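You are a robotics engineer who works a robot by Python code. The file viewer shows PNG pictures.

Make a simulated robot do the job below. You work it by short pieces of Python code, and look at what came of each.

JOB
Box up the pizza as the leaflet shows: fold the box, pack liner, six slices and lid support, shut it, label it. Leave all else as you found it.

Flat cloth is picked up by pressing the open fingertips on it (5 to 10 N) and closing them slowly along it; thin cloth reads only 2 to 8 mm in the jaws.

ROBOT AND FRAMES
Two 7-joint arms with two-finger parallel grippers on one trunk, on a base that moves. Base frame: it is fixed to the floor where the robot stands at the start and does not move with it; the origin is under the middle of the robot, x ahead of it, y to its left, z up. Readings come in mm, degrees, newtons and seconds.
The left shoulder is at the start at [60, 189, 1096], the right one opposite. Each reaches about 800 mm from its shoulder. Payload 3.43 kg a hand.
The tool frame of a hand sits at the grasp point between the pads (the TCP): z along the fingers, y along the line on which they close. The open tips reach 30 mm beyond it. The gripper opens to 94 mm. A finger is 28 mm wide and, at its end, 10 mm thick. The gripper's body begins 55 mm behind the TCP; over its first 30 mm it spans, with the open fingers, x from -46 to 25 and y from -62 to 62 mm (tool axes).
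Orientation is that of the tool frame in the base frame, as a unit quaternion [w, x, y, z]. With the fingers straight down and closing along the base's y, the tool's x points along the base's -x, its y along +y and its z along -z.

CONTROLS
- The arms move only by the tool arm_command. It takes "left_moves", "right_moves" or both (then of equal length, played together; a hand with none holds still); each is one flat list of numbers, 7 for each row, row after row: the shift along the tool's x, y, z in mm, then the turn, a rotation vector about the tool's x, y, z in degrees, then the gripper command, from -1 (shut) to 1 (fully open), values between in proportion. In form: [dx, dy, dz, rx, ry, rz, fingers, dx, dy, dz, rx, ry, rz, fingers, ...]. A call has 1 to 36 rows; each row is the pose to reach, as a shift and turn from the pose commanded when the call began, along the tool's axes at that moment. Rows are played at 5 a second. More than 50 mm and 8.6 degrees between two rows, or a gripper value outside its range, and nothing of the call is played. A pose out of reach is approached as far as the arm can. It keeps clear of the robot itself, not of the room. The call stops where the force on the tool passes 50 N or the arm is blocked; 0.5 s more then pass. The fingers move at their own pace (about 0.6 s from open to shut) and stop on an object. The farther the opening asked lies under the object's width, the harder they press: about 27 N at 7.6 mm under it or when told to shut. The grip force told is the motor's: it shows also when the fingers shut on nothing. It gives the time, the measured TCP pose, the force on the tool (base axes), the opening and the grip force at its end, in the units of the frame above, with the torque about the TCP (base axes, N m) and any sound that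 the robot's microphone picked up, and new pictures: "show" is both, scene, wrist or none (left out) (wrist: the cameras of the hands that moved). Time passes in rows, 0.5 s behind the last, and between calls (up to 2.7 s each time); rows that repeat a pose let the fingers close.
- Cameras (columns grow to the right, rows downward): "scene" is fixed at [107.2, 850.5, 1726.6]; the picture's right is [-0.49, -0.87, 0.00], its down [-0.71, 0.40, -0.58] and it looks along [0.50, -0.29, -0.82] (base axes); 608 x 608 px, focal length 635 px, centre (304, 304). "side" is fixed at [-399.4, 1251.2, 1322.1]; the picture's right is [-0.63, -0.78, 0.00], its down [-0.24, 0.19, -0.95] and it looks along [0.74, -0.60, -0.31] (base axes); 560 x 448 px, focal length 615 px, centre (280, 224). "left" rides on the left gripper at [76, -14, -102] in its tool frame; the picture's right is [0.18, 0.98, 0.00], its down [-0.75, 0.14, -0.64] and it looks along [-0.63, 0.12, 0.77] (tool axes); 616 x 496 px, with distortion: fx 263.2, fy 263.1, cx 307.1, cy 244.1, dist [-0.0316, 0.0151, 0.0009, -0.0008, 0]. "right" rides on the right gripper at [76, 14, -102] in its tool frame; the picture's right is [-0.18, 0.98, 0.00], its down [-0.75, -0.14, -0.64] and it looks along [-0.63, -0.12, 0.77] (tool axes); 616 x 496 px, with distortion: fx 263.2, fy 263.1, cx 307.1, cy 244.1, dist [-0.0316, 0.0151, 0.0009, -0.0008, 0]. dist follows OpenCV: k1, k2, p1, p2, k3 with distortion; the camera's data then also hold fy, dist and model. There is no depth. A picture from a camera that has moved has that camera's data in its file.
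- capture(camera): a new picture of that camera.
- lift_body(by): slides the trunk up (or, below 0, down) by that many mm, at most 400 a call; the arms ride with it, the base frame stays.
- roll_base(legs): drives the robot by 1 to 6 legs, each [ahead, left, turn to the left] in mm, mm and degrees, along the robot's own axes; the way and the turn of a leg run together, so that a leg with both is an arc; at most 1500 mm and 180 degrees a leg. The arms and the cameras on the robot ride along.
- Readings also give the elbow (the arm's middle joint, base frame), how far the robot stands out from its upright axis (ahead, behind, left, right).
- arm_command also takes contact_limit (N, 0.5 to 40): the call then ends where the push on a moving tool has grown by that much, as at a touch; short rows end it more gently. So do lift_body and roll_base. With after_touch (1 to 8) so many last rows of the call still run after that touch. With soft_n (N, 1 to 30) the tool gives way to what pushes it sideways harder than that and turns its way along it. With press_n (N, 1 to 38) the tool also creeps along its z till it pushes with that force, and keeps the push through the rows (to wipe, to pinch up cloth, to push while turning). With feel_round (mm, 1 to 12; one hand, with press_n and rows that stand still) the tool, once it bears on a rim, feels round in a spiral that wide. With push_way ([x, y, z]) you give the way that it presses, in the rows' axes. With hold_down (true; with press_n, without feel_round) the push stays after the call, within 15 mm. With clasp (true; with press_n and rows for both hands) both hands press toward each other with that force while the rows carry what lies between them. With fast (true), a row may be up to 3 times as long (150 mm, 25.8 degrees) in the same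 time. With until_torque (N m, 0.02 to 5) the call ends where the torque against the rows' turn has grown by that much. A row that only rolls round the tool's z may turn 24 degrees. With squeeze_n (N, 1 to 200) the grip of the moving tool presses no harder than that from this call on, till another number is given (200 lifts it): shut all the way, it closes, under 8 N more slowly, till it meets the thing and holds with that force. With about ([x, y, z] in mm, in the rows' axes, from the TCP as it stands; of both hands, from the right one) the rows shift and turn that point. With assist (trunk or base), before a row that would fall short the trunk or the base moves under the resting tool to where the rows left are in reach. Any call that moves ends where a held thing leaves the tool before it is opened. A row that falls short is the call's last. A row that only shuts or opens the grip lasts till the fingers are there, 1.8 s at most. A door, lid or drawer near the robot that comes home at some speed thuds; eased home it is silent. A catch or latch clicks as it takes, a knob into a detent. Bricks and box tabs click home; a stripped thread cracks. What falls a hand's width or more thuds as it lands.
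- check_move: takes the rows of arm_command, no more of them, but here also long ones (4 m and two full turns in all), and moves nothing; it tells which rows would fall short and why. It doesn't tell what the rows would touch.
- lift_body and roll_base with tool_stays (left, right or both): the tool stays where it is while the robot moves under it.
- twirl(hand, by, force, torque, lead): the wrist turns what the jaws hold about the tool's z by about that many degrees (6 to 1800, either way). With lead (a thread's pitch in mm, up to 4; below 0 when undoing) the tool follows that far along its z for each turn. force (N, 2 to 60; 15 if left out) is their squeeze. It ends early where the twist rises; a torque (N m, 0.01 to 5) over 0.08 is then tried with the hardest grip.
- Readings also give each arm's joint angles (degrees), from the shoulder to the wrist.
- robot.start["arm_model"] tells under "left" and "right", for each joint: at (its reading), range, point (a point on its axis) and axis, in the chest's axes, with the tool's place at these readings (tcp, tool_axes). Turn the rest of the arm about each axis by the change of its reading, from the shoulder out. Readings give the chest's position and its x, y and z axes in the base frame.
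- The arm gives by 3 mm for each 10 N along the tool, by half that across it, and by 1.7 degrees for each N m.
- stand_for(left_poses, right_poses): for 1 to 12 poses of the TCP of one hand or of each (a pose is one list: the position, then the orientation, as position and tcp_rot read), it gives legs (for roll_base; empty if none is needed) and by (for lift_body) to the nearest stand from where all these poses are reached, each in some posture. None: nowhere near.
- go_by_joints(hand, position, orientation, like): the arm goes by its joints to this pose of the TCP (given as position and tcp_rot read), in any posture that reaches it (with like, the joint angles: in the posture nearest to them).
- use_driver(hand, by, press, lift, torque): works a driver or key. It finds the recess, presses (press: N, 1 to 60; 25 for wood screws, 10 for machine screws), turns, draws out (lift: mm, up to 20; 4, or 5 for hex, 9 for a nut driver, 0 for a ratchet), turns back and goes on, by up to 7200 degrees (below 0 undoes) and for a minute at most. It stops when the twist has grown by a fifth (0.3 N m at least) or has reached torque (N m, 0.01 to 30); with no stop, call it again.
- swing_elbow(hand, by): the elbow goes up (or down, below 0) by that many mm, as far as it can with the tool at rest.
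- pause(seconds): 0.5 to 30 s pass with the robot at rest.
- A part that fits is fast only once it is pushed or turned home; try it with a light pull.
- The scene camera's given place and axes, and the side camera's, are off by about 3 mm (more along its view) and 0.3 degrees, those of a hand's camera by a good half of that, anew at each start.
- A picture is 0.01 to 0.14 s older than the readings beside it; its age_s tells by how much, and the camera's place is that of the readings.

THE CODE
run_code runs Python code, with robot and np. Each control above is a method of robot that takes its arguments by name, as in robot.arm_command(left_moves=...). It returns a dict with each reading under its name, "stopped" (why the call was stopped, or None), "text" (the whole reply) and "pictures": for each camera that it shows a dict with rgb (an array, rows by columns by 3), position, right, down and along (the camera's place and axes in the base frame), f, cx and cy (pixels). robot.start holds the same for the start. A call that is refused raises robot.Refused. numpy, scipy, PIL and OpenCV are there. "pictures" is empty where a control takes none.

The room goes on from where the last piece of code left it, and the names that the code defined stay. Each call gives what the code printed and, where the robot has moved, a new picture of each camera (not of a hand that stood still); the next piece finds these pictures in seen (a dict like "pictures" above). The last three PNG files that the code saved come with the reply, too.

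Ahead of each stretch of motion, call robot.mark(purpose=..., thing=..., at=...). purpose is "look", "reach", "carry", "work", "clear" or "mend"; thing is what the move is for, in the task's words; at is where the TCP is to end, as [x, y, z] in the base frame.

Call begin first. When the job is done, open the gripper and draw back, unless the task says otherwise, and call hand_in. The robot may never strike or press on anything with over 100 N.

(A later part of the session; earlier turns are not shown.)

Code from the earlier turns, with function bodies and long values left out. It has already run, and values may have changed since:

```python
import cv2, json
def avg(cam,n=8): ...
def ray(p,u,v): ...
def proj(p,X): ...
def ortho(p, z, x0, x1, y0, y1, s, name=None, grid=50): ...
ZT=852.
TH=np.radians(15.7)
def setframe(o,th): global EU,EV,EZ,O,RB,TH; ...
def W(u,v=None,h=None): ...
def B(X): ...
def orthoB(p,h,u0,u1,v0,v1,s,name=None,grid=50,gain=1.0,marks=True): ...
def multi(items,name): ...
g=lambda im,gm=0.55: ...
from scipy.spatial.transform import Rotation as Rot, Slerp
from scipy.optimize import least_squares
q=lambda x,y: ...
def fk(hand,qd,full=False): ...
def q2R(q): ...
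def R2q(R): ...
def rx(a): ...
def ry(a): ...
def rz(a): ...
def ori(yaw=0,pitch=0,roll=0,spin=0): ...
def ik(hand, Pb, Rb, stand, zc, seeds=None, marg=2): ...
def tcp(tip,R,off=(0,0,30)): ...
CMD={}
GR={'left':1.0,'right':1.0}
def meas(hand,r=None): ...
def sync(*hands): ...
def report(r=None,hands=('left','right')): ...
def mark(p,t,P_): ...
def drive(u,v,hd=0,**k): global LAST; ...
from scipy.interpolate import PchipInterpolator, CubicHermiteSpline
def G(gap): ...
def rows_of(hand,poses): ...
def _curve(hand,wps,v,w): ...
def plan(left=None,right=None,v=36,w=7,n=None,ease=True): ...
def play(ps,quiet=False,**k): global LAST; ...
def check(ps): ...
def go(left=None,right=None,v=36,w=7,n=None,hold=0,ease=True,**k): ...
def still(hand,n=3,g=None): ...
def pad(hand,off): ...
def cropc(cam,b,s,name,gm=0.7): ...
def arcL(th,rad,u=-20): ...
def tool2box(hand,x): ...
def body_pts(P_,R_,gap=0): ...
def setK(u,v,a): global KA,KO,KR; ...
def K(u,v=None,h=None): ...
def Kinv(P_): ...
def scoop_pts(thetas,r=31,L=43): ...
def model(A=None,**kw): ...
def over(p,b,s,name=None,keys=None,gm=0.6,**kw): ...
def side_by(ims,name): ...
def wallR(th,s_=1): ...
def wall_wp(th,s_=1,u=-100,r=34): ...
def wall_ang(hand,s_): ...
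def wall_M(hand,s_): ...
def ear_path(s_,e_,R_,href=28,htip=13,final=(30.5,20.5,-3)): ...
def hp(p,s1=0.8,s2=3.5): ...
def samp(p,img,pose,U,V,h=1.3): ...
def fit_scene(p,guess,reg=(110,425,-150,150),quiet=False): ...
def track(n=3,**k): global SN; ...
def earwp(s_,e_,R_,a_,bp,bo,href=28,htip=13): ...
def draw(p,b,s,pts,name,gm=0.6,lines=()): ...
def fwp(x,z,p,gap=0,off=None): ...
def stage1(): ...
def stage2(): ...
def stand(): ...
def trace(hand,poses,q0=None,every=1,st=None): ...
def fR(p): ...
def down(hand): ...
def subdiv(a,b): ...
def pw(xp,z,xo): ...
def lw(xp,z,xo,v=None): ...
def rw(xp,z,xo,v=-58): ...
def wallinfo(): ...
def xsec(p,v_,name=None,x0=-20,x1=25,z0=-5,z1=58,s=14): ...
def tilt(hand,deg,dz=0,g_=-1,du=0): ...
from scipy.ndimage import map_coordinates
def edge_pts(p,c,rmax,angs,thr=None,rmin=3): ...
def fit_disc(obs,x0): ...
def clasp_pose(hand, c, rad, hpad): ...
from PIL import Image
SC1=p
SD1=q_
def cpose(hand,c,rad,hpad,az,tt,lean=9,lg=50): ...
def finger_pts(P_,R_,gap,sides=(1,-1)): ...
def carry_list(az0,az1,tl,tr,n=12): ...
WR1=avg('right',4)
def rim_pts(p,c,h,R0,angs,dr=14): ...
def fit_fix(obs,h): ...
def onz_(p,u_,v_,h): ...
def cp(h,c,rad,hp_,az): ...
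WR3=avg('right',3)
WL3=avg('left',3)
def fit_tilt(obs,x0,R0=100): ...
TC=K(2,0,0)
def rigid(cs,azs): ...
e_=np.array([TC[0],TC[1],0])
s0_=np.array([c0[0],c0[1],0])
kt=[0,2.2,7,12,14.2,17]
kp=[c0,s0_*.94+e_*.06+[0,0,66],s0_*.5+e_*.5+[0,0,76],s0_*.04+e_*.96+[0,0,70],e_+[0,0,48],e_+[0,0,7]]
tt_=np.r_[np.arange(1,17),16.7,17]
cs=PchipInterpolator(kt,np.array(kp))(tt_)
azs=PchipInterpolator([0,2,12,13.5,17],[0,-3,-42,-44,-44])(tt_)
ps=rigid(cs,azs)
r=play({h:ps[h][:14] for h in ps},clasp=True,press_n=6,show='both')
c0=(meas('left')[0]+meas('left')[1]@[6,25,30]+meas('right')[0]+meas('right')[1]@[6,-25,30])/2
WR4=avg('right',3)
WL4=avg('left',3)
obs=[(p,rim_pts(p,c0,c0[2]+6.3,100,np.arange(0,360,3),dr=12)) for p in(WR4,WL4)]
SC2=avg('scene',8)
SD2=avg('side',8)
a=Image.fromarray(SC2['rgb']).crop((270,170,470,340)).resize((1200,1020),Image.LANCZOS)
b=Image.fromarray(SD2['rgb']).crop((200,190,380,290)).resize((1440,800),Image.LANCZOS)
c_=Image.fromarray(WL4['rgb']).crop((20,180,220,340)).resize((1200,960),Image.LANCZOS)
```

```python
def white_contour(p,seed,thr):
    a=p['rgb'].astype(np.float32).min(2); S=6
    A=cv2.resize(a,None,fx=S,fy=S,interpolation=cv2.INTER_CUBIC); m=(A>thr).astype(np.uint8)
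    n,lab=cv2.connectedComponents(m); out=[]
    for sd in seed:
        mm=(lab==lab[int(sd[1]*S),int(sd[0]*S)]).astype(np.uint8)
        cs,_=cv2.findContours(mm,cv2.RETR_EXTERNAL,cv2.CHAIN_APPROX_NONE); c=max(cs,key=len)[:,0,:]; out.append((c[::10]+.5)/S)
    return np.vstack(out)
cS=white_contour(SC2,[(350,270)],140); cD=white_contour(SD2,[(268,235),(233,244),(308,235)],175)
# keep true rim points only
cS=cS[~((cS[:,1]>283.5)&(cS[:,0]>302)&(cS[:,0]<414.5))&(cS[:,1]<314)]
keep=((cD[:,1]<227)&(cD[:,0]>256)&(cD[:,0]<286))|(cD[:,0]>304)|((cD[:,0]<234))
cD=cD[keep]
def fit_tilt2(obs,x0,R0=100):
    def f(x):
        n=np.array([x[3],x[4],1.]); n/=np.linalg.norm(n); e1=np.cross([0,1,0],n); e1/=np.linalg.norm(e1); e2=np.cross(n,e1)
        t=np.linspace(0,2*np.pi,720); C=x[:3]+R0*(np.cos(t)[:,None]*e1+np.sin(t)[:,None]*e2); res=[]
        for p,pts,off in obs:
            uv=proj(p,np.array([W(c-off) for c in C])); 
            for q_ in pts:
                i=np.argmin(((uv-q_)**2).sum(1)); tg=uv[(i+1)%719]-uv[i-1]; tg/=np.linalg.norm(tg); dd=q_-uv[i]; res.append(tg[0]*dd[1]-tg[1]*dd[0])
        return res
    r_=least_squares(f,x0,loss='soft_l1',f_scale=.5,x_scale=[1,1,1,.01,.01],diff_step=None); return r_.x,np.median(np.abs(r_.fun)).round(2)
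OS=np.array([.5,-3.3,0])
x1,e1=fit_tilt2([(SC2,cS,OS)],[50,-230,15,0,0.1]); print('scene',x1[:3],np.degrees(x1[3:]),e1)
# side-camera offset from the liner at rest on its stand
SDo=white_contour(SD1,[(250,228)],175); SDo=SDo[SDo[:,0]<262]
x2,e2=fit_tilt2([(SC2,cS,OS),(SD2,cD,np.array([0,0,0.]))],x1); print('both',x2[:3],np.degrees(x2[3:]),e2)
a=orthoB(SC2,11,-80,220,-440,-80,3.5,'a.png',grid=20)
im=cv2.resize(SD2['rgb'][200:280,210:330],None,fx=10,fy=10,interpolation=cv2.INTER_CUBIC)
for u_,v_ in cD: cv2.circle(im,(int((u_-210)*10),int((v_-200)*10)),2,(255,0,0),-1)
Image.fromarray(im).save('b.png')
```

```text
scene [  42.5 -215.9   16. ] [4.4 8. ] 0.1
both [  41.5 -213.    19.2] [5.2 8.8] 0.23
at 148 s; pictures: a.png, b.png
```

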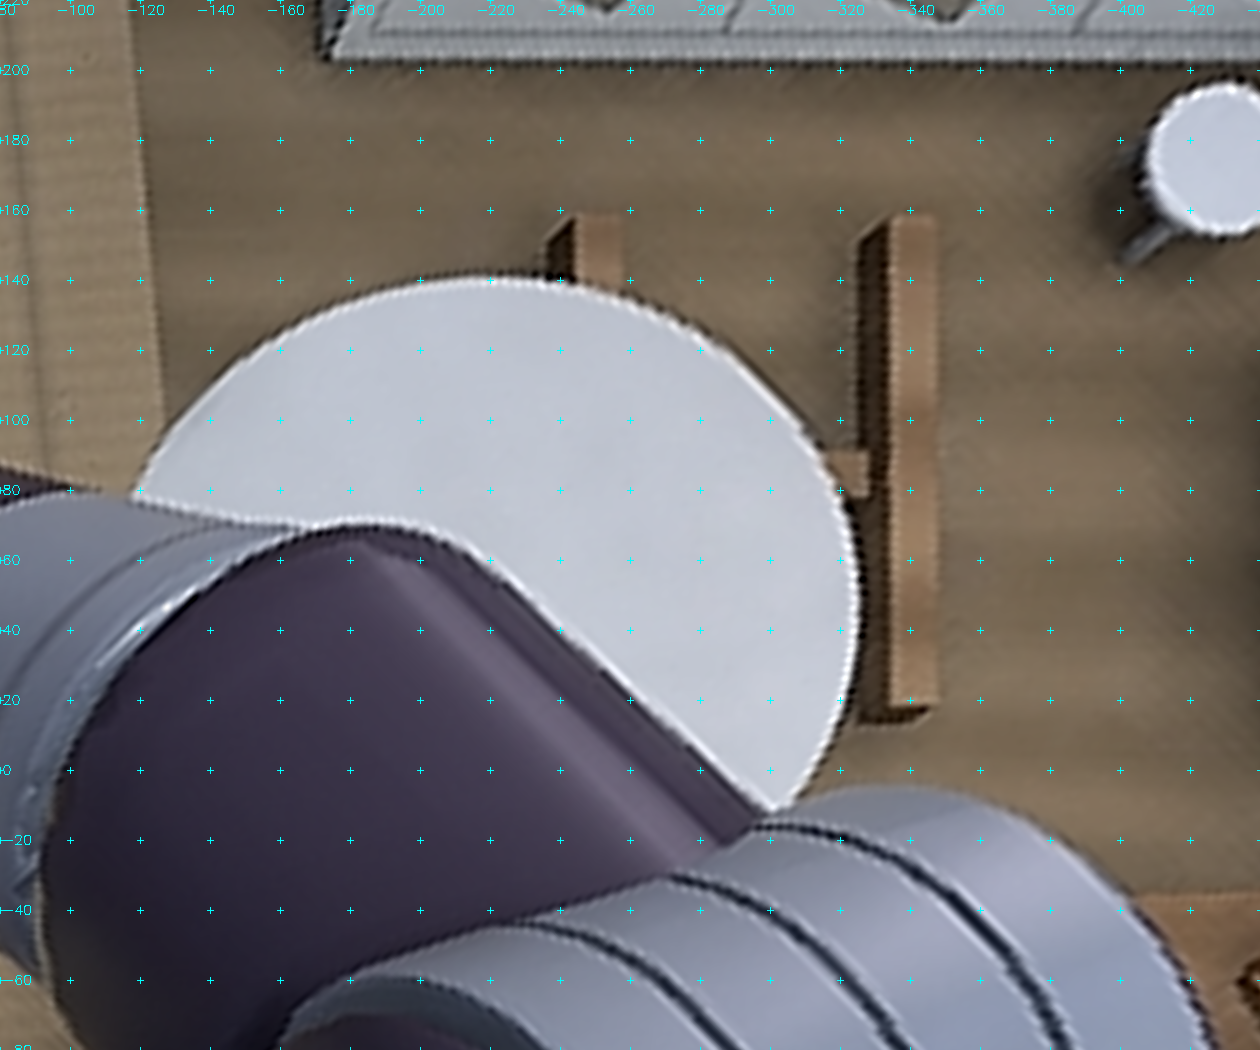

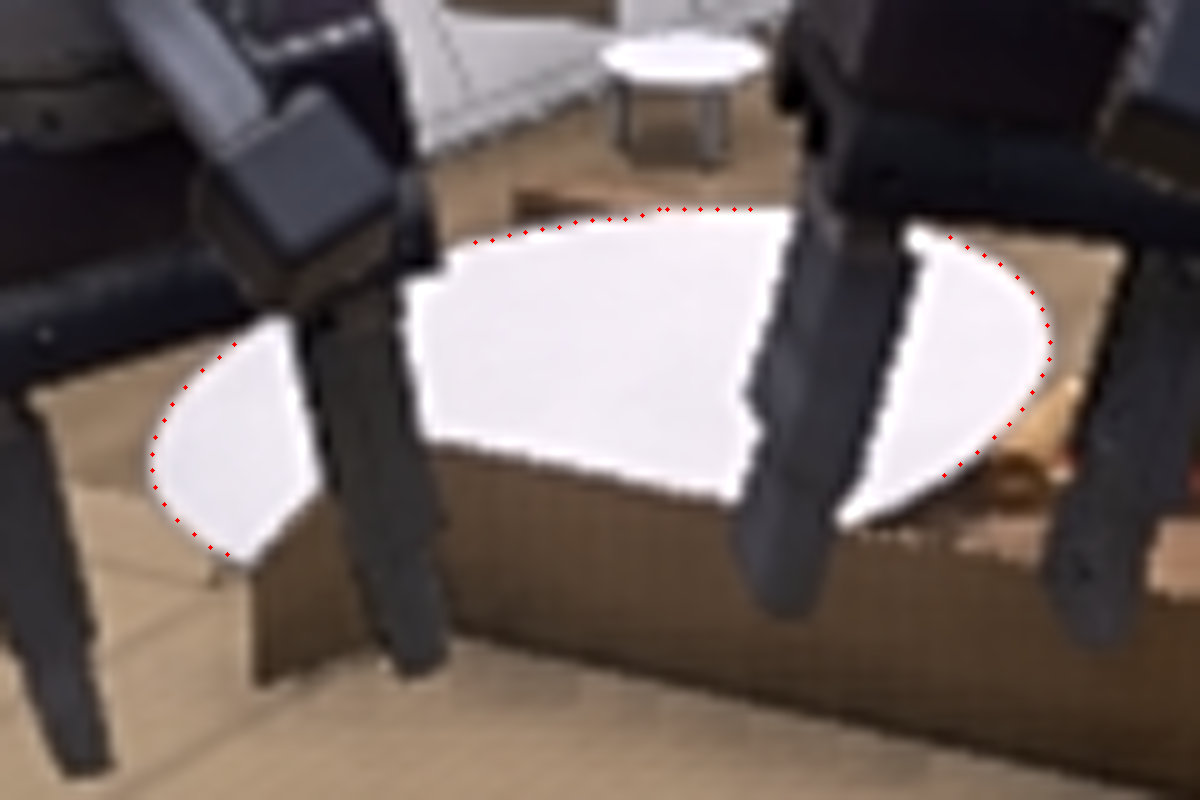

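```python
sync()
LX=np.array([42.2,-215,17,np.radians(4.6),np.radians(8.3)])
def lh(u_,v_,x=None):
    x=LX if x is None else x; return x[2]-x[3]*(u_-x[0])-x[4]*(v_-x[1])
AZ1=54; TTS={'left':0,'right':18}; LG=56; LEAN=12
def cp2(h,rad,dh,az=None,x=None):
    x=LX if x is None else x; az=AZ1 if az is None else az; a=np.radians(az); e=np.array([-np.sin(a),np.cos(a)])*(1 if h=='left' else -1)
    c=x[:2]+100*e; return cpose(h,x[:2],rad,lh(*c,x)+dh,az,TTS[h],LEAN,LG)
st_=stand()
for tr in(14,18,22):
    TTS['right']=tr
    for h in('left','right'):
        for rad,dh in((101,-7),(107,10),(107,40)):
            P_,R_,_=cp2(h,rad,dh); e,q1=ik(h,P_,R_,*st_); 
            Fi=finger_pts(P_,R_,LG,(-1 if h=='left' else 1,)); print(tr,h,rad,dh,e,q1.round(0),'inner clr',min(p_[2]-lh(p_[0],p_[1]) for p_ in Fi).round(1))
TTS['right']=18
for h in('left','right'):
    P_,R_,_=cp2(h,101,-7); P_=P_+np.r_[TC[:2]-LX[:2],0]; Fk=np.array([Kinv(x) for x in finger_pts(P_,R_,LG+8)]); Fk=Fk[Fk[:,2]<50]; print(h,Fk.min(0),Fk.max(0))
```

```text
14 left 101 -7 0.0 [-15.  33.  15. 103.  13.  19.  57.] inner clr 1.3
14 left 107 10 0.0 [-15.  30.  15. 104.  12.  21.  58.] inner clr 18.4
14 left 107 40 0.0 [-15.  25.  15. 104.  10.  25.  60.] inner clr 48.4
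14 right 101 -7 0.0 [  -9.   60.   11.   49. -159.  -60.  126.] inner clr 2.6
14 right 107 10 0.0 [  -9.   60.   10.   48. -159.  -63.  127.] inner clr 19.4
14 right 107 40 0.0 [  -9.   60.    3.   52. -160.  -65.  128.] inner clr 49.4
18 left 101 -7 0.0 [-15.  33.  15. 103.  13.  19.  57.] inner clr 1.3
18 left 107 10 0.0 [-15.  30.  15. 104.  12.  21.  58.] inner clr 18.4
18 left 107 40 0.0 [-15.  25.  15. 104.  10.  25.  60.] inner clr 48.4
18 right 101 -7 0.0 [  -8.   57.   11.   55. -154.  -55.  121.] inner clr 2.1
18 right 107 10 0.0 [  -8.   59.    6.   57. -155.  -57.  122.] inner clr 18.9
18 right 107 40 0.0 [  -8.   58.    1.   59. -155.  -60.  124.] inner clr 48.9
22 left 101 -7 0.0 [-15.  33.  15. 103.  13.  19.  57.] inner clr 1.3
22 left 107 10 0.0 [-15.  30.  15. 104.  12.  21.  58.] inner clr 18.4
22 left 107 40 0.0 [-15.  25.  15. 104.  10.  25.  60.] inner clr 48.4
22 right 101 -7 0.0 [ -7.  56.   9.  62.  32.  50. -65.] inner clr 1.6
22 right 107 10 0.0 [ -7.  61.  -3.  68.  31.  52. -64.] inner clr 18.5
22 right 107 40 0.0 [  -7.   52.   11.   58. -151.  -56.  119.] inner clr 48.5
left [-104.3   10.8    5.1] [-13.4  95.   47.8]
right [ 16.2 -99.8   6.7] [104.4  -7.8  49.7]
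at 148 s; pictures: none, as the robot has not moved
```

```python
TTS={'left':-3,'right':12}; AZ1=54; LG=56; LEAN=13
for st2 in[((-500,-262,18),1098),((-495,-275,22),1098)]:
    print(st2)
    for h in('left','right'):
        for rad,dh in((101,-7),(107,42)):
            P_,R_,_=cp2(h,rad,dh); e,q1=ik(h,P_,R_,*st2,seeds=[[0,40,15,80,20,35,-20 if h=='right' else 40]])
            Fi=finger_pts(P_,R_,LG,(-1 if h=='left' else 1,)); print(h,rad,dh,e,q1.round(0),'inner clr',min(p_[2]-lh(p_[0],p_[1]) for p_ in Fi).round(1))
for az in(48,50,52):
  for h in('left','right'):
    P_,R_,_=cp2(h,101,-7); Rz=rz(az-AZ1); P_=Rz@(P_-np.r_[LX[:2],0])+np.r_[TC[:2],0]; Fk=np.array([Kinv(x) for x in finger_pts(P_,Rz@R_,LG+8)]); Fk=Fk[Fk[:,2]<50]; print(az,h,Fk.min(0),Fk.max(0))
Fk=np.array([Kinv(x) for x in finger_pts(*cp2('left',106,-7)[:2],LG)]); print('left at pick',Fk[Fk[:,2]<48].max(0))
```

```text
((-500, -262, 18), 1098)
left 101 -7 0.0 [-27.  40.  15.  85.  17.  31.  48.] inner clr 2.9
left 107 42 0.0 [-26.  34.  15.  86.  15.  36.  50.] inner clr 52.1
right 101 -7 0.0 [  7.  52.   9.  68.  22.  52. -56.] inner clr 3.8
right 107 42 8.7 [  7.  56. -12.  83.  22.  53. -55.] inner clr 52.7
((-495, -275, 22), 1098)
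left 101 -7 0.0 [-29.  41.  15.  83.  17.  32.  47.] inner clr 2.9
left 107 42 0.0 [-28.  35.  15.  84.  15.  38.  49.] inner clr 52.1
right 101 -7 0.0 [ 10.  48.  13.  71.  23.  50. -56.] inner clr 3.8
right 107 42 3.1 [ 10.  55. -12.  85.  22.  53. -54.] inner clr 52.7
48 left [-94.9  14.6   4.1] [ -9.5 106.4  49.7]
48 right [  18.4 -105.8    7.2] [ 98.4 -11.3  49.9]
50 left [-97.9  13.4   4.1] [-10.7 103.7  49.7]
50 right [  19.4 -103.1    7.2] [101.4 -10.   49.9]
52 left [-100.7   12.2    4.1] [-11.9 100.8  49.7]
52 right [  20.4 -100.3    7.2] [104.2  -8.7  49.9]
left at pick [ 114.4 -119.1   47.6]
at 148 s; pictures: none, as the robot has not moved
```

```python
TTS={'left':-3,'right':13}; AZ1=54
st0=stand()[0]; st1=(-446,-234,6)
def pre(P_,R_,a=st1,b=st0):
    Rz=rz(b[2]-a[2]); return Rz@(np.array(P_)-[a[0],a[1],0])+[b[0],b[1],0], Rz@R_
for h in('left','right'):
    for rad,dh in((101,-7),(106,42)):
        P_,R_,_=cp2(h,rad,dh); e,q1=ik(h,P_,R_,st1,1098,seeds=[[0,40,15,80,20,35,-20 if h=='right' else 40]]); print(h,dh,e,q1.round(0))
wp={}
for h in('left','right'):
    P1,R1=pre(*cp2(h,106,42 if h=='left' else 36)[:2]); P0_,R0_=CMD[h]; sl=Slerp([0,1],Rot.from_matrix([R0_,R1]))
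    mid={'left':np.array([-10,10,0]),'right':np.array([-28,-32,0])}[h]
    wp[h]=[(P0_*.92+P1*.08+[0,0,22],sl(.1).as_matrix(),G(LG),2),((P0_+P1)/2+mid+[0,0,26],sl(.55).as_matrix(),G(LG),6),(P1,R1,G(LG),6)]
ps=plan(**wp); print(len(ps['left']),check(ps))
print([round(float(np.linalg.norm((a[0]-70*a[1][:,2])-(b[0]-70*b[1][:,2])))) for a,b in zip(ps['left'],ps['right'])])
for h in ps:
    print([round(finger_pts(a[0],a[1],LG)[:,2].min()) for a in ps[h]], ps[h][-1][0]); trace(h,ps[h],every=3)
```

```text
left -7 0.0 [-21.  29.  17. 108.  27.  17.  43.]
left 42 0.0 [-20.  22.  15. 110.  20.  23.  51.]
right -7 0.0 [ -4.  49.   9.  77.  25.  48. -59.]
right 42 0.1 [ -4.  54. -12.  87.  23.  53. -57.]
14 every row is in reach
[165, 161, 160, 163, 171, 179, 186, 190, 190, 190, 191, 194, 200, 203]
[53, 65, 68, 70, 72, 73, 74, 74, 73, 71, 68, 63, 57, 54] [ -68.3 -203.1   92.5]
0 0.0 [ 20.  26.  15. 103.  23.  43. -73.] dq 6
3 0.0 [ 15.  21.  15. 108.  25.  41. -53.] dq 8
6 0.0 [  7.  17.  15. 114.  28.  34. -27.] dq 9
9 0.0 [ -5.  17.  15. 115.  28.  28.   4.] dq 11
12 0.0 [-18.  21.  15. 111.  21.  24.  43.] dq 14
[58, 70, 73, 74, 75, 76, 76, 76, 74, 71, 67, 61, 54, 51] [  57.3 -319.2   91.1]
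0 0.0 [-55.  28.  15.  97. -20.  30. 109.] dq 6
3 0.0 [-45.  22.  15. 105. -10.  23.  73.] dq 15
6 0.0 [-29.  18.  15. 112.  18.  21.  11.] dq 21
9 0.0 [-14.  24.  15. 102.  28.  32. -31.] dq 11
12 0.0 [ -5.  38.  15.  77.  24.  50. -53.] dq 10
at 148 s; pictures: scene, side
```

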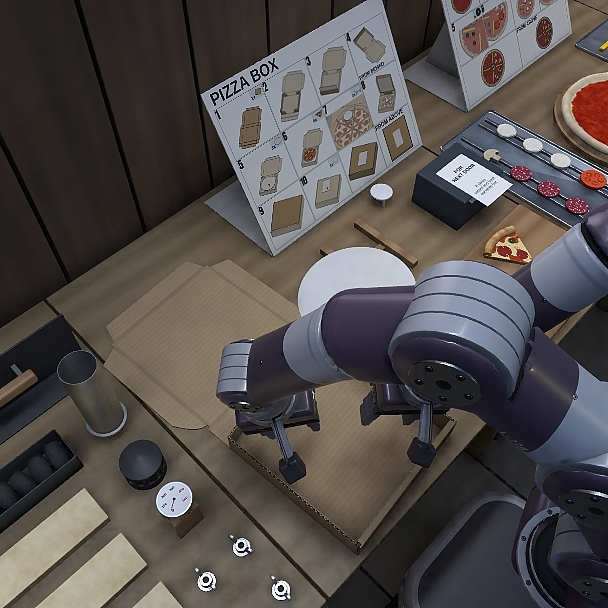

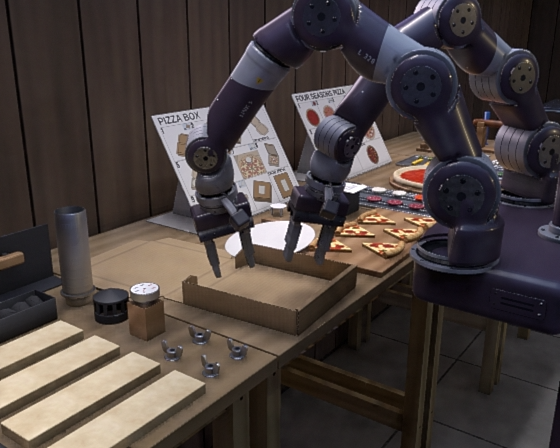

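```python
mark('mend','liner',cp2('right',106,36)[0])
r=play(ps)
WR5=avg('right',3); WL5=avg('left',3)
if not r['stopped']:
    r=drive(*st1); report(); print(stand())
    WR6=avg('right',3); WL6=avg('left',3)
```

```text
t 151.6 stopped: None ["left joints allow a turn about the tool's z of: [220.0, -120.0]", "right joints allow a turn about the tool's z of: [230.0, -110.0]", 'stops so far: 1, the hardest at 52 N']
  left tcp [ -67.7 -205.    94.1] tip [ -63.9 -210.6   64.9] z [0.13, -0.18, -0.97] F [0.3 0.2 0.4] T [0.02, 0.0, -0.01] gap 56.1 grip 0.0 | cmd-meas [-0.6  1.9 -1.6] 0.5
  right tcp [  57.7 -320.5   86.2] tip [  57.2 -311.    57.8] z [-0.01, 0.32, -0.95] F [0.9 0.4 0.2] T [0.01, -0.0, 0.0] gap 56.0 grip 0.1 | cmd-meas [-0.3  1.3  4.9] 0.5
t 153.1 stopped: None ['stops so far: 1, the hardest at 52 N']
  left tcp [ -23.7 -164.    93. ] tip [ -19.3 -169.1   63.8] z [0.15, -0.17, -0.97] F [-0.7 -0.   0.1] T [-0.02, 0.01, 0.02] gap 56.1 grip 0.0 | cmd-meas [0. 0. 0.] 0.0
  right tcp [ 111.2 -266.6   88. ] tip [ 110.  -257.1   59.6] z [-0.04, 0.32, -0.95] F [-0.1 -0.2  0.1] T [-0.03, 0.01, 0.03] gap 56.0 grip 0.0 | cmd-meas [0. 0. 0.] 0.0
((np.float64(-442.9420684808562), np.float64(-234.578305711052), np.float64(5.879999999999999)), 1099.0)
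at 153 s; pictures: scene, right, left, side
```

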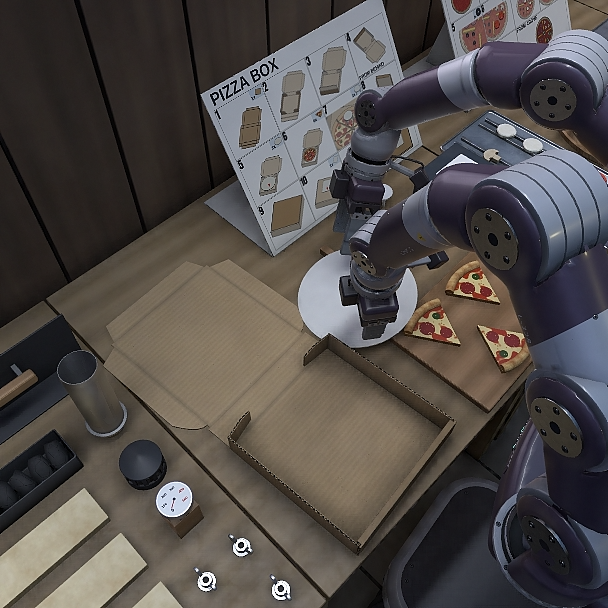

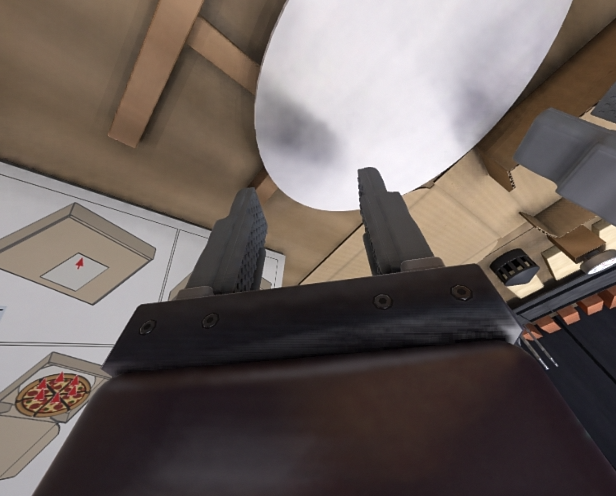

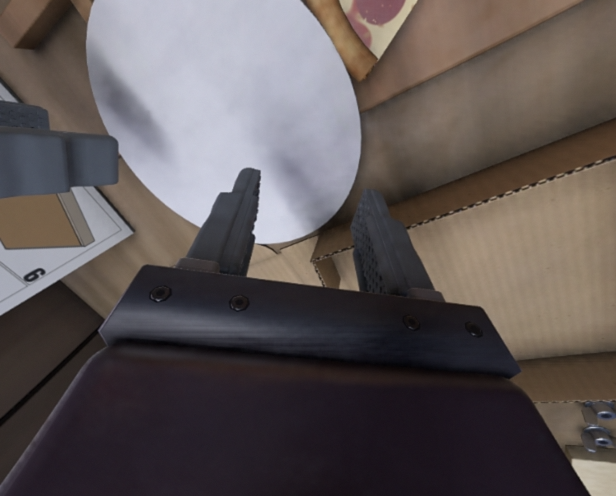

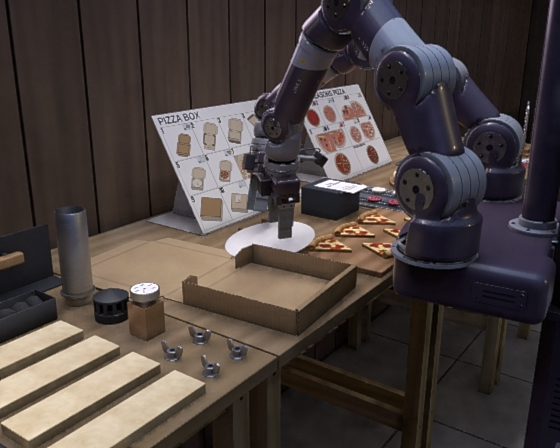

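```python
SC3=avg('scene',4)
def rim3(p,x,angs,dr=9,minhi=110):
    a=p['rgb'].astype(float).min(2); out=[]
    for t in np.radians(angs):
        rr=np.arange(100-dr,100+dr,0.1); us=x[0]+rr*np.cos(t); vs=x[1]+rr*np.sin(t); X=np.array([W(a_,b_,lh(a_,b_,x)) for a_,b_ in zip(us,vs)]); uv=proj(p,X)
        if uv.min()<3 or uv[:,0].max()>a.shape[1]-3 or uv[:,1].max()>a.shape[0]-3: continue
        v_=map_coordinates(a,[uv[:,1]-.5,uv[:,0]-.5],order=1); hi=np.median(v_[:30]); lo=np.median(v_[-30:])
        if hi<minhi or hi-lo<35 or v_[:30].min()<0.85*hi: continue
        i=np.argmax(v_<(hi+lo)/2); out.append(uv[i])
    return np.array(out)
A_=np.arange(0,360,4); Z=np.zeros(3)
ob={'r5':(WR5,rim3(WR5,LX,A_),Z),'r6':(WR6,rim3(WR6,LX,A_),Z),'l5':(WL5,rim3(WL5,LX,A_),Z),'l6':(WL6,rim3(WL6,LX,A_),Z),'s':(SC3,rim3(SC3,LX,A_),OS)}
for ks in(['r5','r6'],['l5','l6'],['s'],['r5','r6','s'],['r5','r6','l5','l6','s']):
    x,e=fit_tilt2([ob[k] for k in ks],LX); print(ks,[len(ob[k][1]) for k in ks],x[:3],np.degrees(x[3:]),e, 'hL,hR',[round(lh(*(x[:2]+s_*100*np.array([-.809,.588])),x),1) for s_ in(1,-1)])
```

```text
['r5', 'r6'] [80, 54] [  41.3 -214.7   17. ] [4.8 8.3] 0.47 hL,hR [np.float64(15.2), np.float64(18.8)]
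['l5', 'l6'] [58, 59] [  40.3 -212.7   16.6] [4.5 8.9] 0.26 hL,hR [np.float64(13.9), np.float64(19.3)]
['s'] [59] [  41.  -214.3   18.4] [4.1 8.4] 0.1 hL,hR [np.float64(15.5), np.float64(21.3)]
['r5', 'r6', 's'] [80, 54, 59] [  41.3 -214.8   17.2] [4.6 8.3] 0.38 hL,hR [np.float64(15.2), np.float64(19.2)]
['r5', 'r6', 'l5', 'l6', 's'] [80, 54, 58, 59, 59] [  41.1 -213.9   16.5] [4.6 8.1] 0.5 hL,hR [np.float64(14.7), np.float64(18.2)]
at 153 s; pictures: none, as the robot has not moved
```

```python
LX=np.array([41.2,-214.5,17,np.radians(4.6),np.radians(8.3)])
def padpt(h,PR=None):
    P_,R_=PR or meas(h); return P_+R_@[6 if TTS[h]>3 else 0,(1 if h=='left' else -1)*LG/2,30]
wp={h:[cp2(h,105,10)+(2,),cp2(h,103.5,-4.5)+(1.4,)] for h in('left','right')}
mark('mend','liner',wp['right'][-1][0])
r=go(**wp,n=4,show='wrist')
for h in('left','right'):
    pp=padpt(h); Fi=finger_pts(*meas(h),LG,(-1 if h=='left' else 1,)); print(h,pp,'rad',np.linalg.norm(pp[:2]-LX[:2]).round(1),'dh',round(pp[2]-lh(*pp[:2]),1),'want',padpt(h,cp2(h,102,-7)[:2]),'inner clr',min(p_[2]-lh(p_[0],p_[1]) for p_ in Fi).round(1))
```

```text
t 154.1 stopped: None ["left joints allow a turn about the tool's z of: [220.0, -130.0]", "right joints allow a turn about the tool's z of: [230.0, -110.0]", 'stops so far: 1, the hardest at 52 N']
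  left tcp [ -24.  -164.2   47. ] tip [ -19.4 -169.4   17.8] z [0.15, -0.17, -0.97] F [ 0.2  0.  -0.2] T [0.03, 0.0, -0.01] gap 56.1 grip 0.0 | cmd-meas [-1.  -0.3 -1. ] 0.1
  right tcp [ 107.7 -264.2   49.3] tip [ 106.2 -255.    20.8] z [-0.05, 0.31, -0.95] F [ 0.4 -0.4  0.1] T [-0.02, -0.03, 0.03] gap 56.0 grip 0.0 | cmd-meas [0.2 0.2 1.3] 0.4
left [ -41.5 -153.4   11.5] rad 102.8 dh -3.3 want [ -41.3 -154.5    8. ] inner clr 6.7
right [ 124.6 -275.6   13.2] rad 103.4 dh -6.0 want [ 123.7 -274.5   12. ] inner clr 4.8
at 154 s; pictures: scene, right, left, side
```

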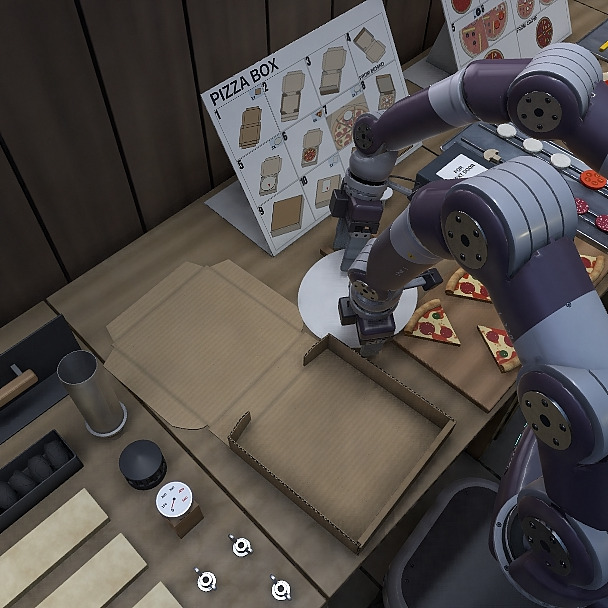

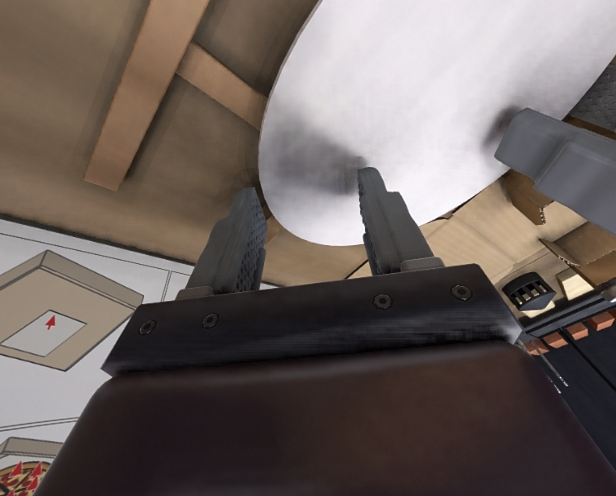

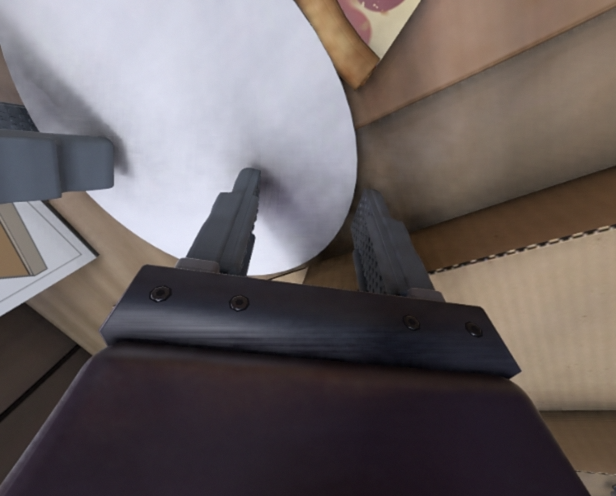

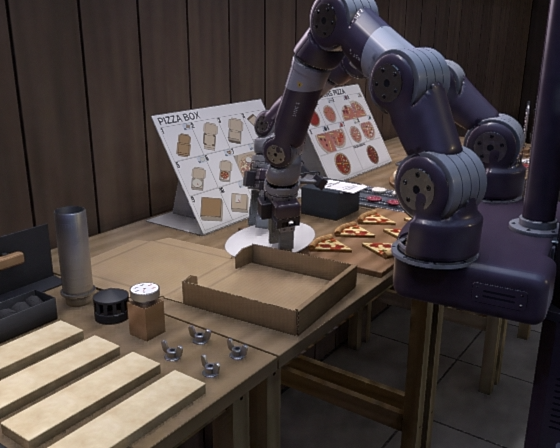

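```python
wp={}
for h in('left','right'):
    d_=padpt(h,cp2(h,102,-8)[:2])-padpt(h); wp[h]=[(CMD[h][0]+d_,CMD[h][1],GR[h])]
r=play(wp,quiet=True)
for h in('left','right'):
    pp=padpt(h); print(h,pp,'dh',round(pp[2]-lh(*pp[:2]),1),r[h+'_contact_force'])
r=play({h:[(CMD[h][0],CMD[h][1],GR[h])]*6 for h in('left','right')},clasp=True,press_n=14)
print([padpt(h) for h in('left','right')])
F=[np.linalg.norm(r[h+'_contact_force']) for h in('left','right')]
if min(F)>9:
    r=LAST=robot.lift_body(by=62); report(); print([padpt(h) for h in('left','right')]); print(r['text'][-300:])
```

```text
left [ -40.7 -154.8    7.8] dh -7.1 [-0.2, -0.5, -0.9]
right [ 125.  -274.7   11.1] dh -7.9 [-0.3, -0.1, 1.1]
t 156.2 stopped: None ["left joints allow a turn about the tool's z of: [220.0, -130.0]", "right joints allow a turn about the tool's z of: [230.0, -110.0]", 'stops so far: 1, the hardest at 52 N']
  left tcp [ -18.  -169.6   41.6] tip [ -13.9 -174.5   12.3] z [0.14, -0.17, -0.98] F [-10.2   8.2   2.5] T [0.3, 0.41, 0.1] gap 58.1 grip 7.0 | cmd-meas [ 1.6 -1.4 -1.1] 0.0
  right tcp [ 103.1 -258.9   48.6] tip [ 102.2 -249.9   20. ] z [-0.03, 0.3, -0.95] F [11.8 -8.   0.5] T [-0.26, -0.34, -0.11] gap 57.9 grip 6.9 | cmd-meas [-1.8  1.3 -0.5] 0.0
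[array([ -36.2, -158.5,    6.5]), array([ 120.6, -270.7,   12.9])]
t 157.5 stopped: None ['stops so far: 1, the hardest at 52 N']
  left tcp [ -18.8 -168.9  102.1] tip [ -14.7 -173.8   72.8] z [0.13, -0.17, -0.98] F [-10.2   7.5  -0.1] T [0.19, 0.35, 0.09] gap 58.1 grip 6.5 | cmd-meas [  2.4  -2.1 -61.6] 0.1
  right tcp [ 102.4 -258.   110.6] tip [ 101.6 -249.    82. ] z [-0.03, 0.3, -0.95] F [11.2 -7.5  0.5] T [-0.19, -0.34, -0.14] gap 57.9 grip 6.1 | cmd-meas [ -1.1   0.4 -62.5] 0.0
[array([ -37. , -157.8,   67. ]), array([ 119.9, -269.8,   74.9])]
27.4]
trunk travel left (down, up): [-733.0, 257.0]
robot x, y, heading: [146.2, 314.4, 21.3]
stands out: [593.0, 262.0, 273.0, 262.0]
chest position: [150.1, 314.4, 1160.0]
chest axes: [[0.9323, 0.3617, -0.0024], [-0.3617, 0.9323, 0.0003], [0.0023, 0.0006, 1.0]]
stops so far: 1, the hardest at 52 N
at 158 s; pictures: scene, right, left, side
```

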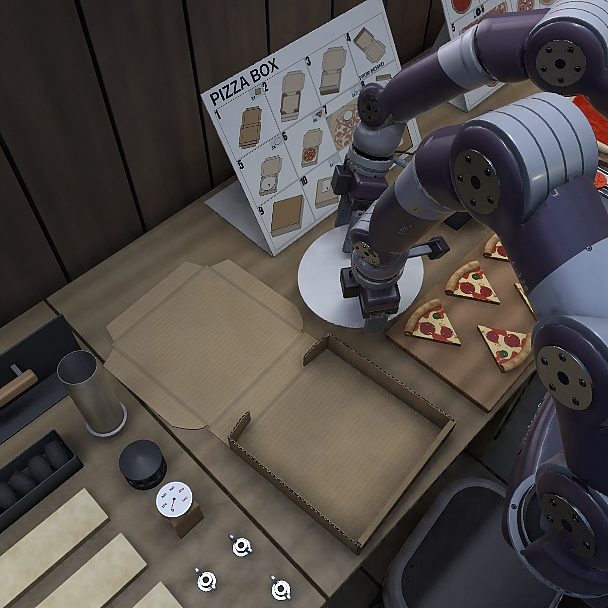

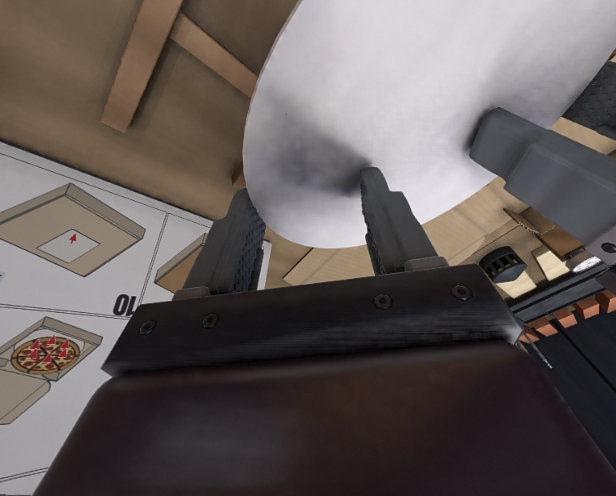

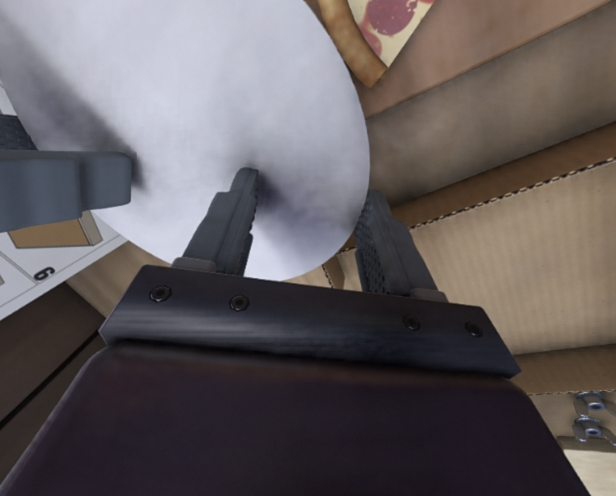

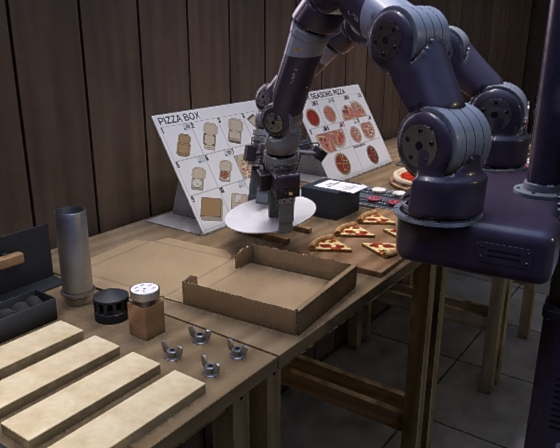

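```python
for h in CMD: CMD[h]=(CMD[h][0]+[0,0,62],CMD[h][1])
WR7=avg('right',3); WL7=avg('left',3); SC4=avg('scene',3)
x0=LX+[0,0,62,0,0]
ob=[(WR7,rim3(WR7,x0,A_),Z),(WL7,rim3(WL7,x0,A_),Z),(SC4,rim3(SC4,x0,A_),OS)]
LX2,e=fit_tilt2(ob,x0); print(LX2[:3],np.degrees(LX2[3:]),e,'lowest rim',LX2[2]-100*np.hypot(*LX2[3:])-3)
print((padpt('left')+padpt('right'))/2, track())
TC=K(1.5,0,0); sb=stand()[0]; da=-1.5
cm=(LX2[:2]+((padpt('left')+padpt('right'))/2)[:2])/2
x_,y_,a_=LAST['robot x, y, heading']; bb=B(np.array([x_,y_,ZT]))[:2]
nb=TC[:2]-(rz(da)@np.r_[cm-bb,0])[:2]; print('base',bb,'->',nb,a_-np.degrees(TH)+da)
```

```text
[  40.5 -214.9   77.1] [3.9 7.4] 0.45 lowest rim 59.527731261565314
scene fit [-112.82, -7.16, 4.85] 0.59
[  41.5 -213.8   71. ] [-112.3  -10.5    5. ]
base [-444.6 -232.1] -> [-596.7  -15.4] 4.379999999999999
at 158 s; pictures: none, as the robot has not moved
```

```python
mark('carry','liner',meas('right')[0]+np.r_[TC[:2]-cm,0])
off={h:CMD[h][0]-meas(h)[0] for h in CMD}
r=drive(nb[0],nb[1],a_-np.degrees(TH)+da)
for h in CMD: CMD[h]=(CMD[h][0]+off[h],CMD[h][1])
report(); mid=(padpt('left')+padpt('right'))/2; print('mid in blank',Kinv(mid))
WR8=avg('right',3); WL8=avg('left',3)
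x0=np.r_[mid[:2],LX2[2:]]
ob=[(WR8,rim3(WR8,x0,A_),Z),(WL8,rim3(WL8,x0,A_),Z)]
LX3,e=fit_tilt2(ob,x0); print(Kinv(LX3[:3]),np.degrees(LX3[3:]),e,[len(o[1]) for o in ob])
for h in('left','right'):
    P_,R_=meas(h); Fk=np.array([Kinv(x) for x in finger_pts(P_-[0,0,62],R_,LG+8)]); Fk=Fk[Fk[:,2]<47]; print(h,Fk.min(0),Fk.max(0))
```

```text
t 167.2 stopped: None ['stops so far: 1, the hardest at 52 N']
  left tcp [-167.1   39.3  103.9] tip [-163.2   34.1   74.6] z [0.13, -0.17, -0.98] F [-10.5   7.9  -0.6] T [0.27, 0.32, 0.09] gap 58.1 grip 7.3 | cmd-meas [ 2.4 -2.1  0.4] 0.0
  right tcp [-49.2 -53.6 111.8] tip [-49.7 -44.6  83.2] z [-0.02, 0.3, -0.95] F [ 9.9 -8.   0. ] T [-0.26, -0.31, -0.12] gap 57.9 grip 6.7 | cmd-meas [-1.1  0.4 -0.5] 0.0
mid in blank [ 4.1  2.5 72.5]
[ 2.9  2.6 78.1] [3.6 8.4] 0.45 [42, 33]
left [-95.4  10.8   3.1] [-6.2 98.1 46.6]
right [ 19.4 -92.4   9.5] [102.6  -1.8  46.7]
at 167 s; pictures: scene, right, left, side
```

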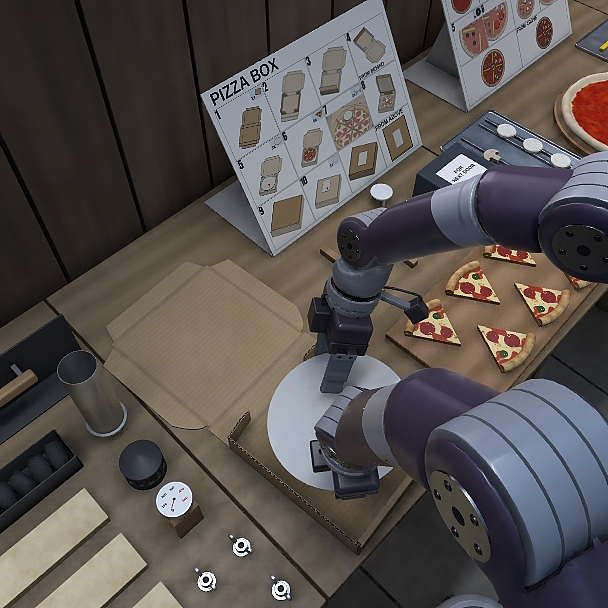

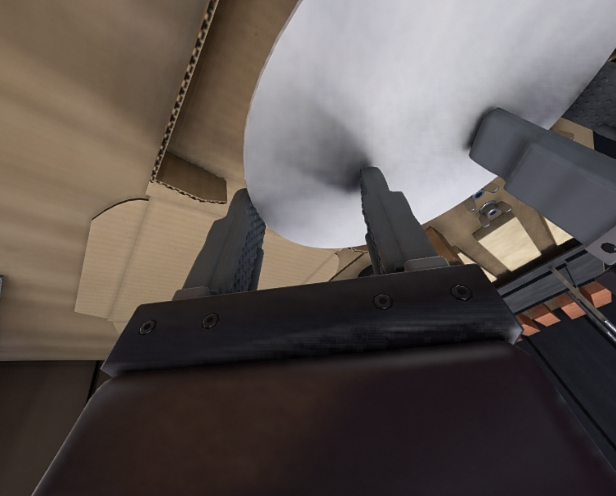

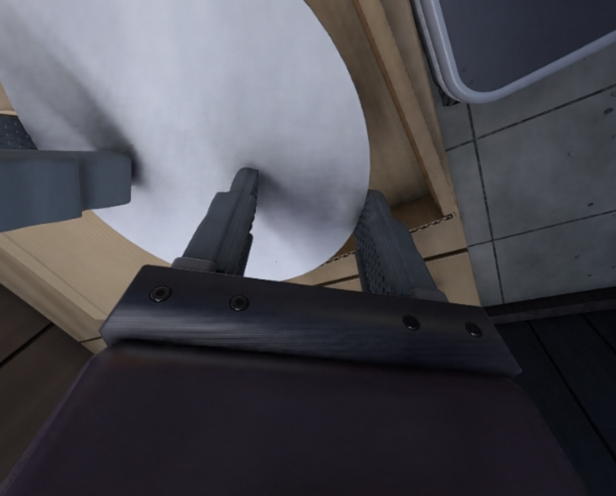

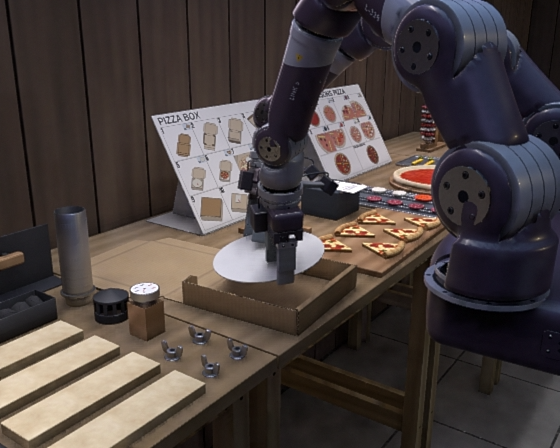

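```python
mark('carry','liner',meas('right')[0]-[0,0,61])
r=LAST=robot.lift_body(by=-61)
for h in CMD: CMD[h]=(CMD[h][0]-[0,0,61],CMD[h][1])
report(); print([padpt(h) for h in('left','right')])
```

```text
t 168.5 stopped: None ['stops so far: 1, the hardest at 52 N']
  left tcp [-167.4   39.    41.4] tip [-163.5   33.8   12.1] z [0.13, -0.17, -0.98] F [-10.7   8.   -1.6] T [0.25, 0.36, 0.05] gap 58.1 grip 6.6 | cmd-meas [ 2.7 -1.7  1.9] 0.0
  right tcp [-48.9 -54.4  48.8] tip [-49.5 -45.4  20.2] z [-0.02, 0.3, -0.95] F [ 9.9 -8.4  1.5] T [-0.25, -0.34, -0.08] gap 57.8 grip 6.7 | cmd-meas [-1.4  1.2  1.5] 0.1
[array([-185.2,   50.5,    6.3]), array([-31.7, -66.7,  13.1])]
at 169 s; pictures: scene, right, left, side
```

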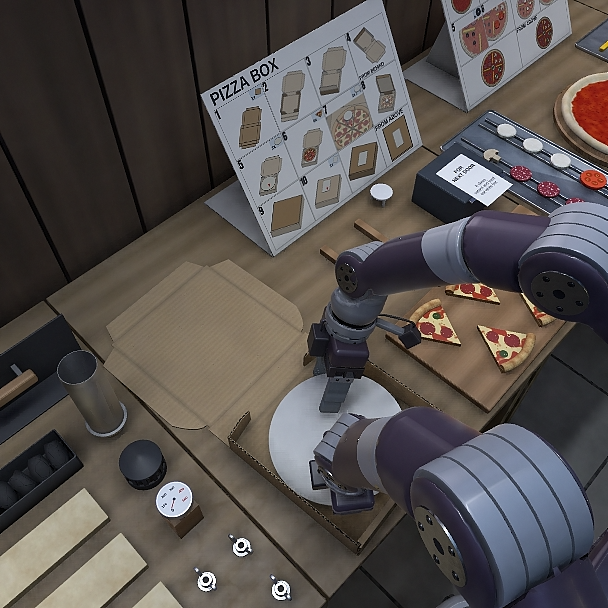

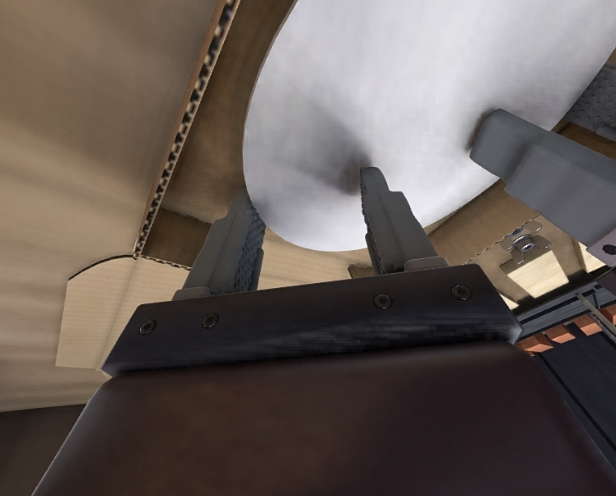

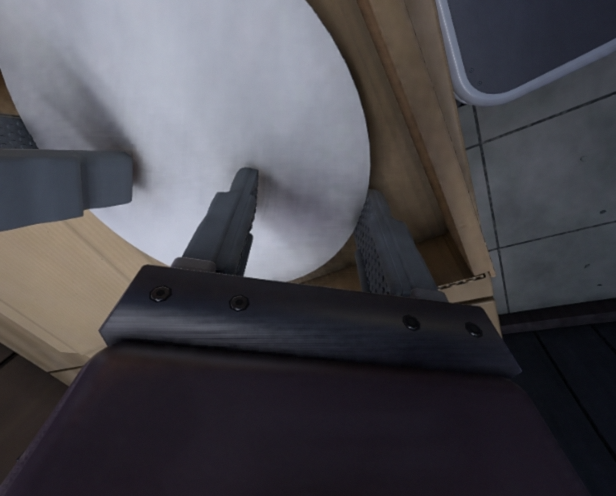

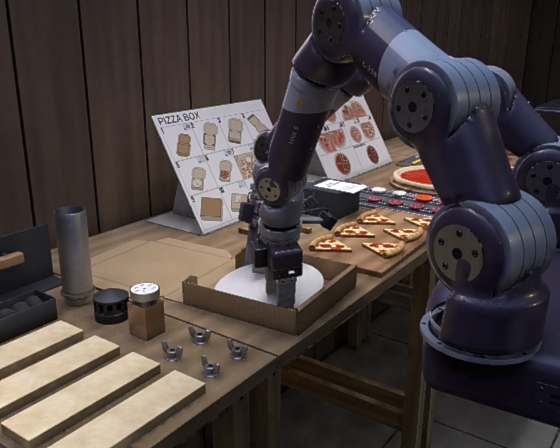

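```python
SC5=avg('scene',6)
a=orthoB(SC1,18,-250,-20,-610,-180,3.2,grid=20); b=orthoB(SC5,18,-250,-20,-610,-180,3.2,grid=20)
Image.fromarray(np.vstack([a,b])).save('a.png')
a=orthoB(WR1,18,-250,-20,-400,-180,4.5,grid=20); b=orthoB(WL7,18,-250,-20,-400,-180,4.5,grid=20)
Image.fromarray(np.hstack([a,b])).save('b.png')
```

```text
at 169 s; pictures: a.png, b.png
```

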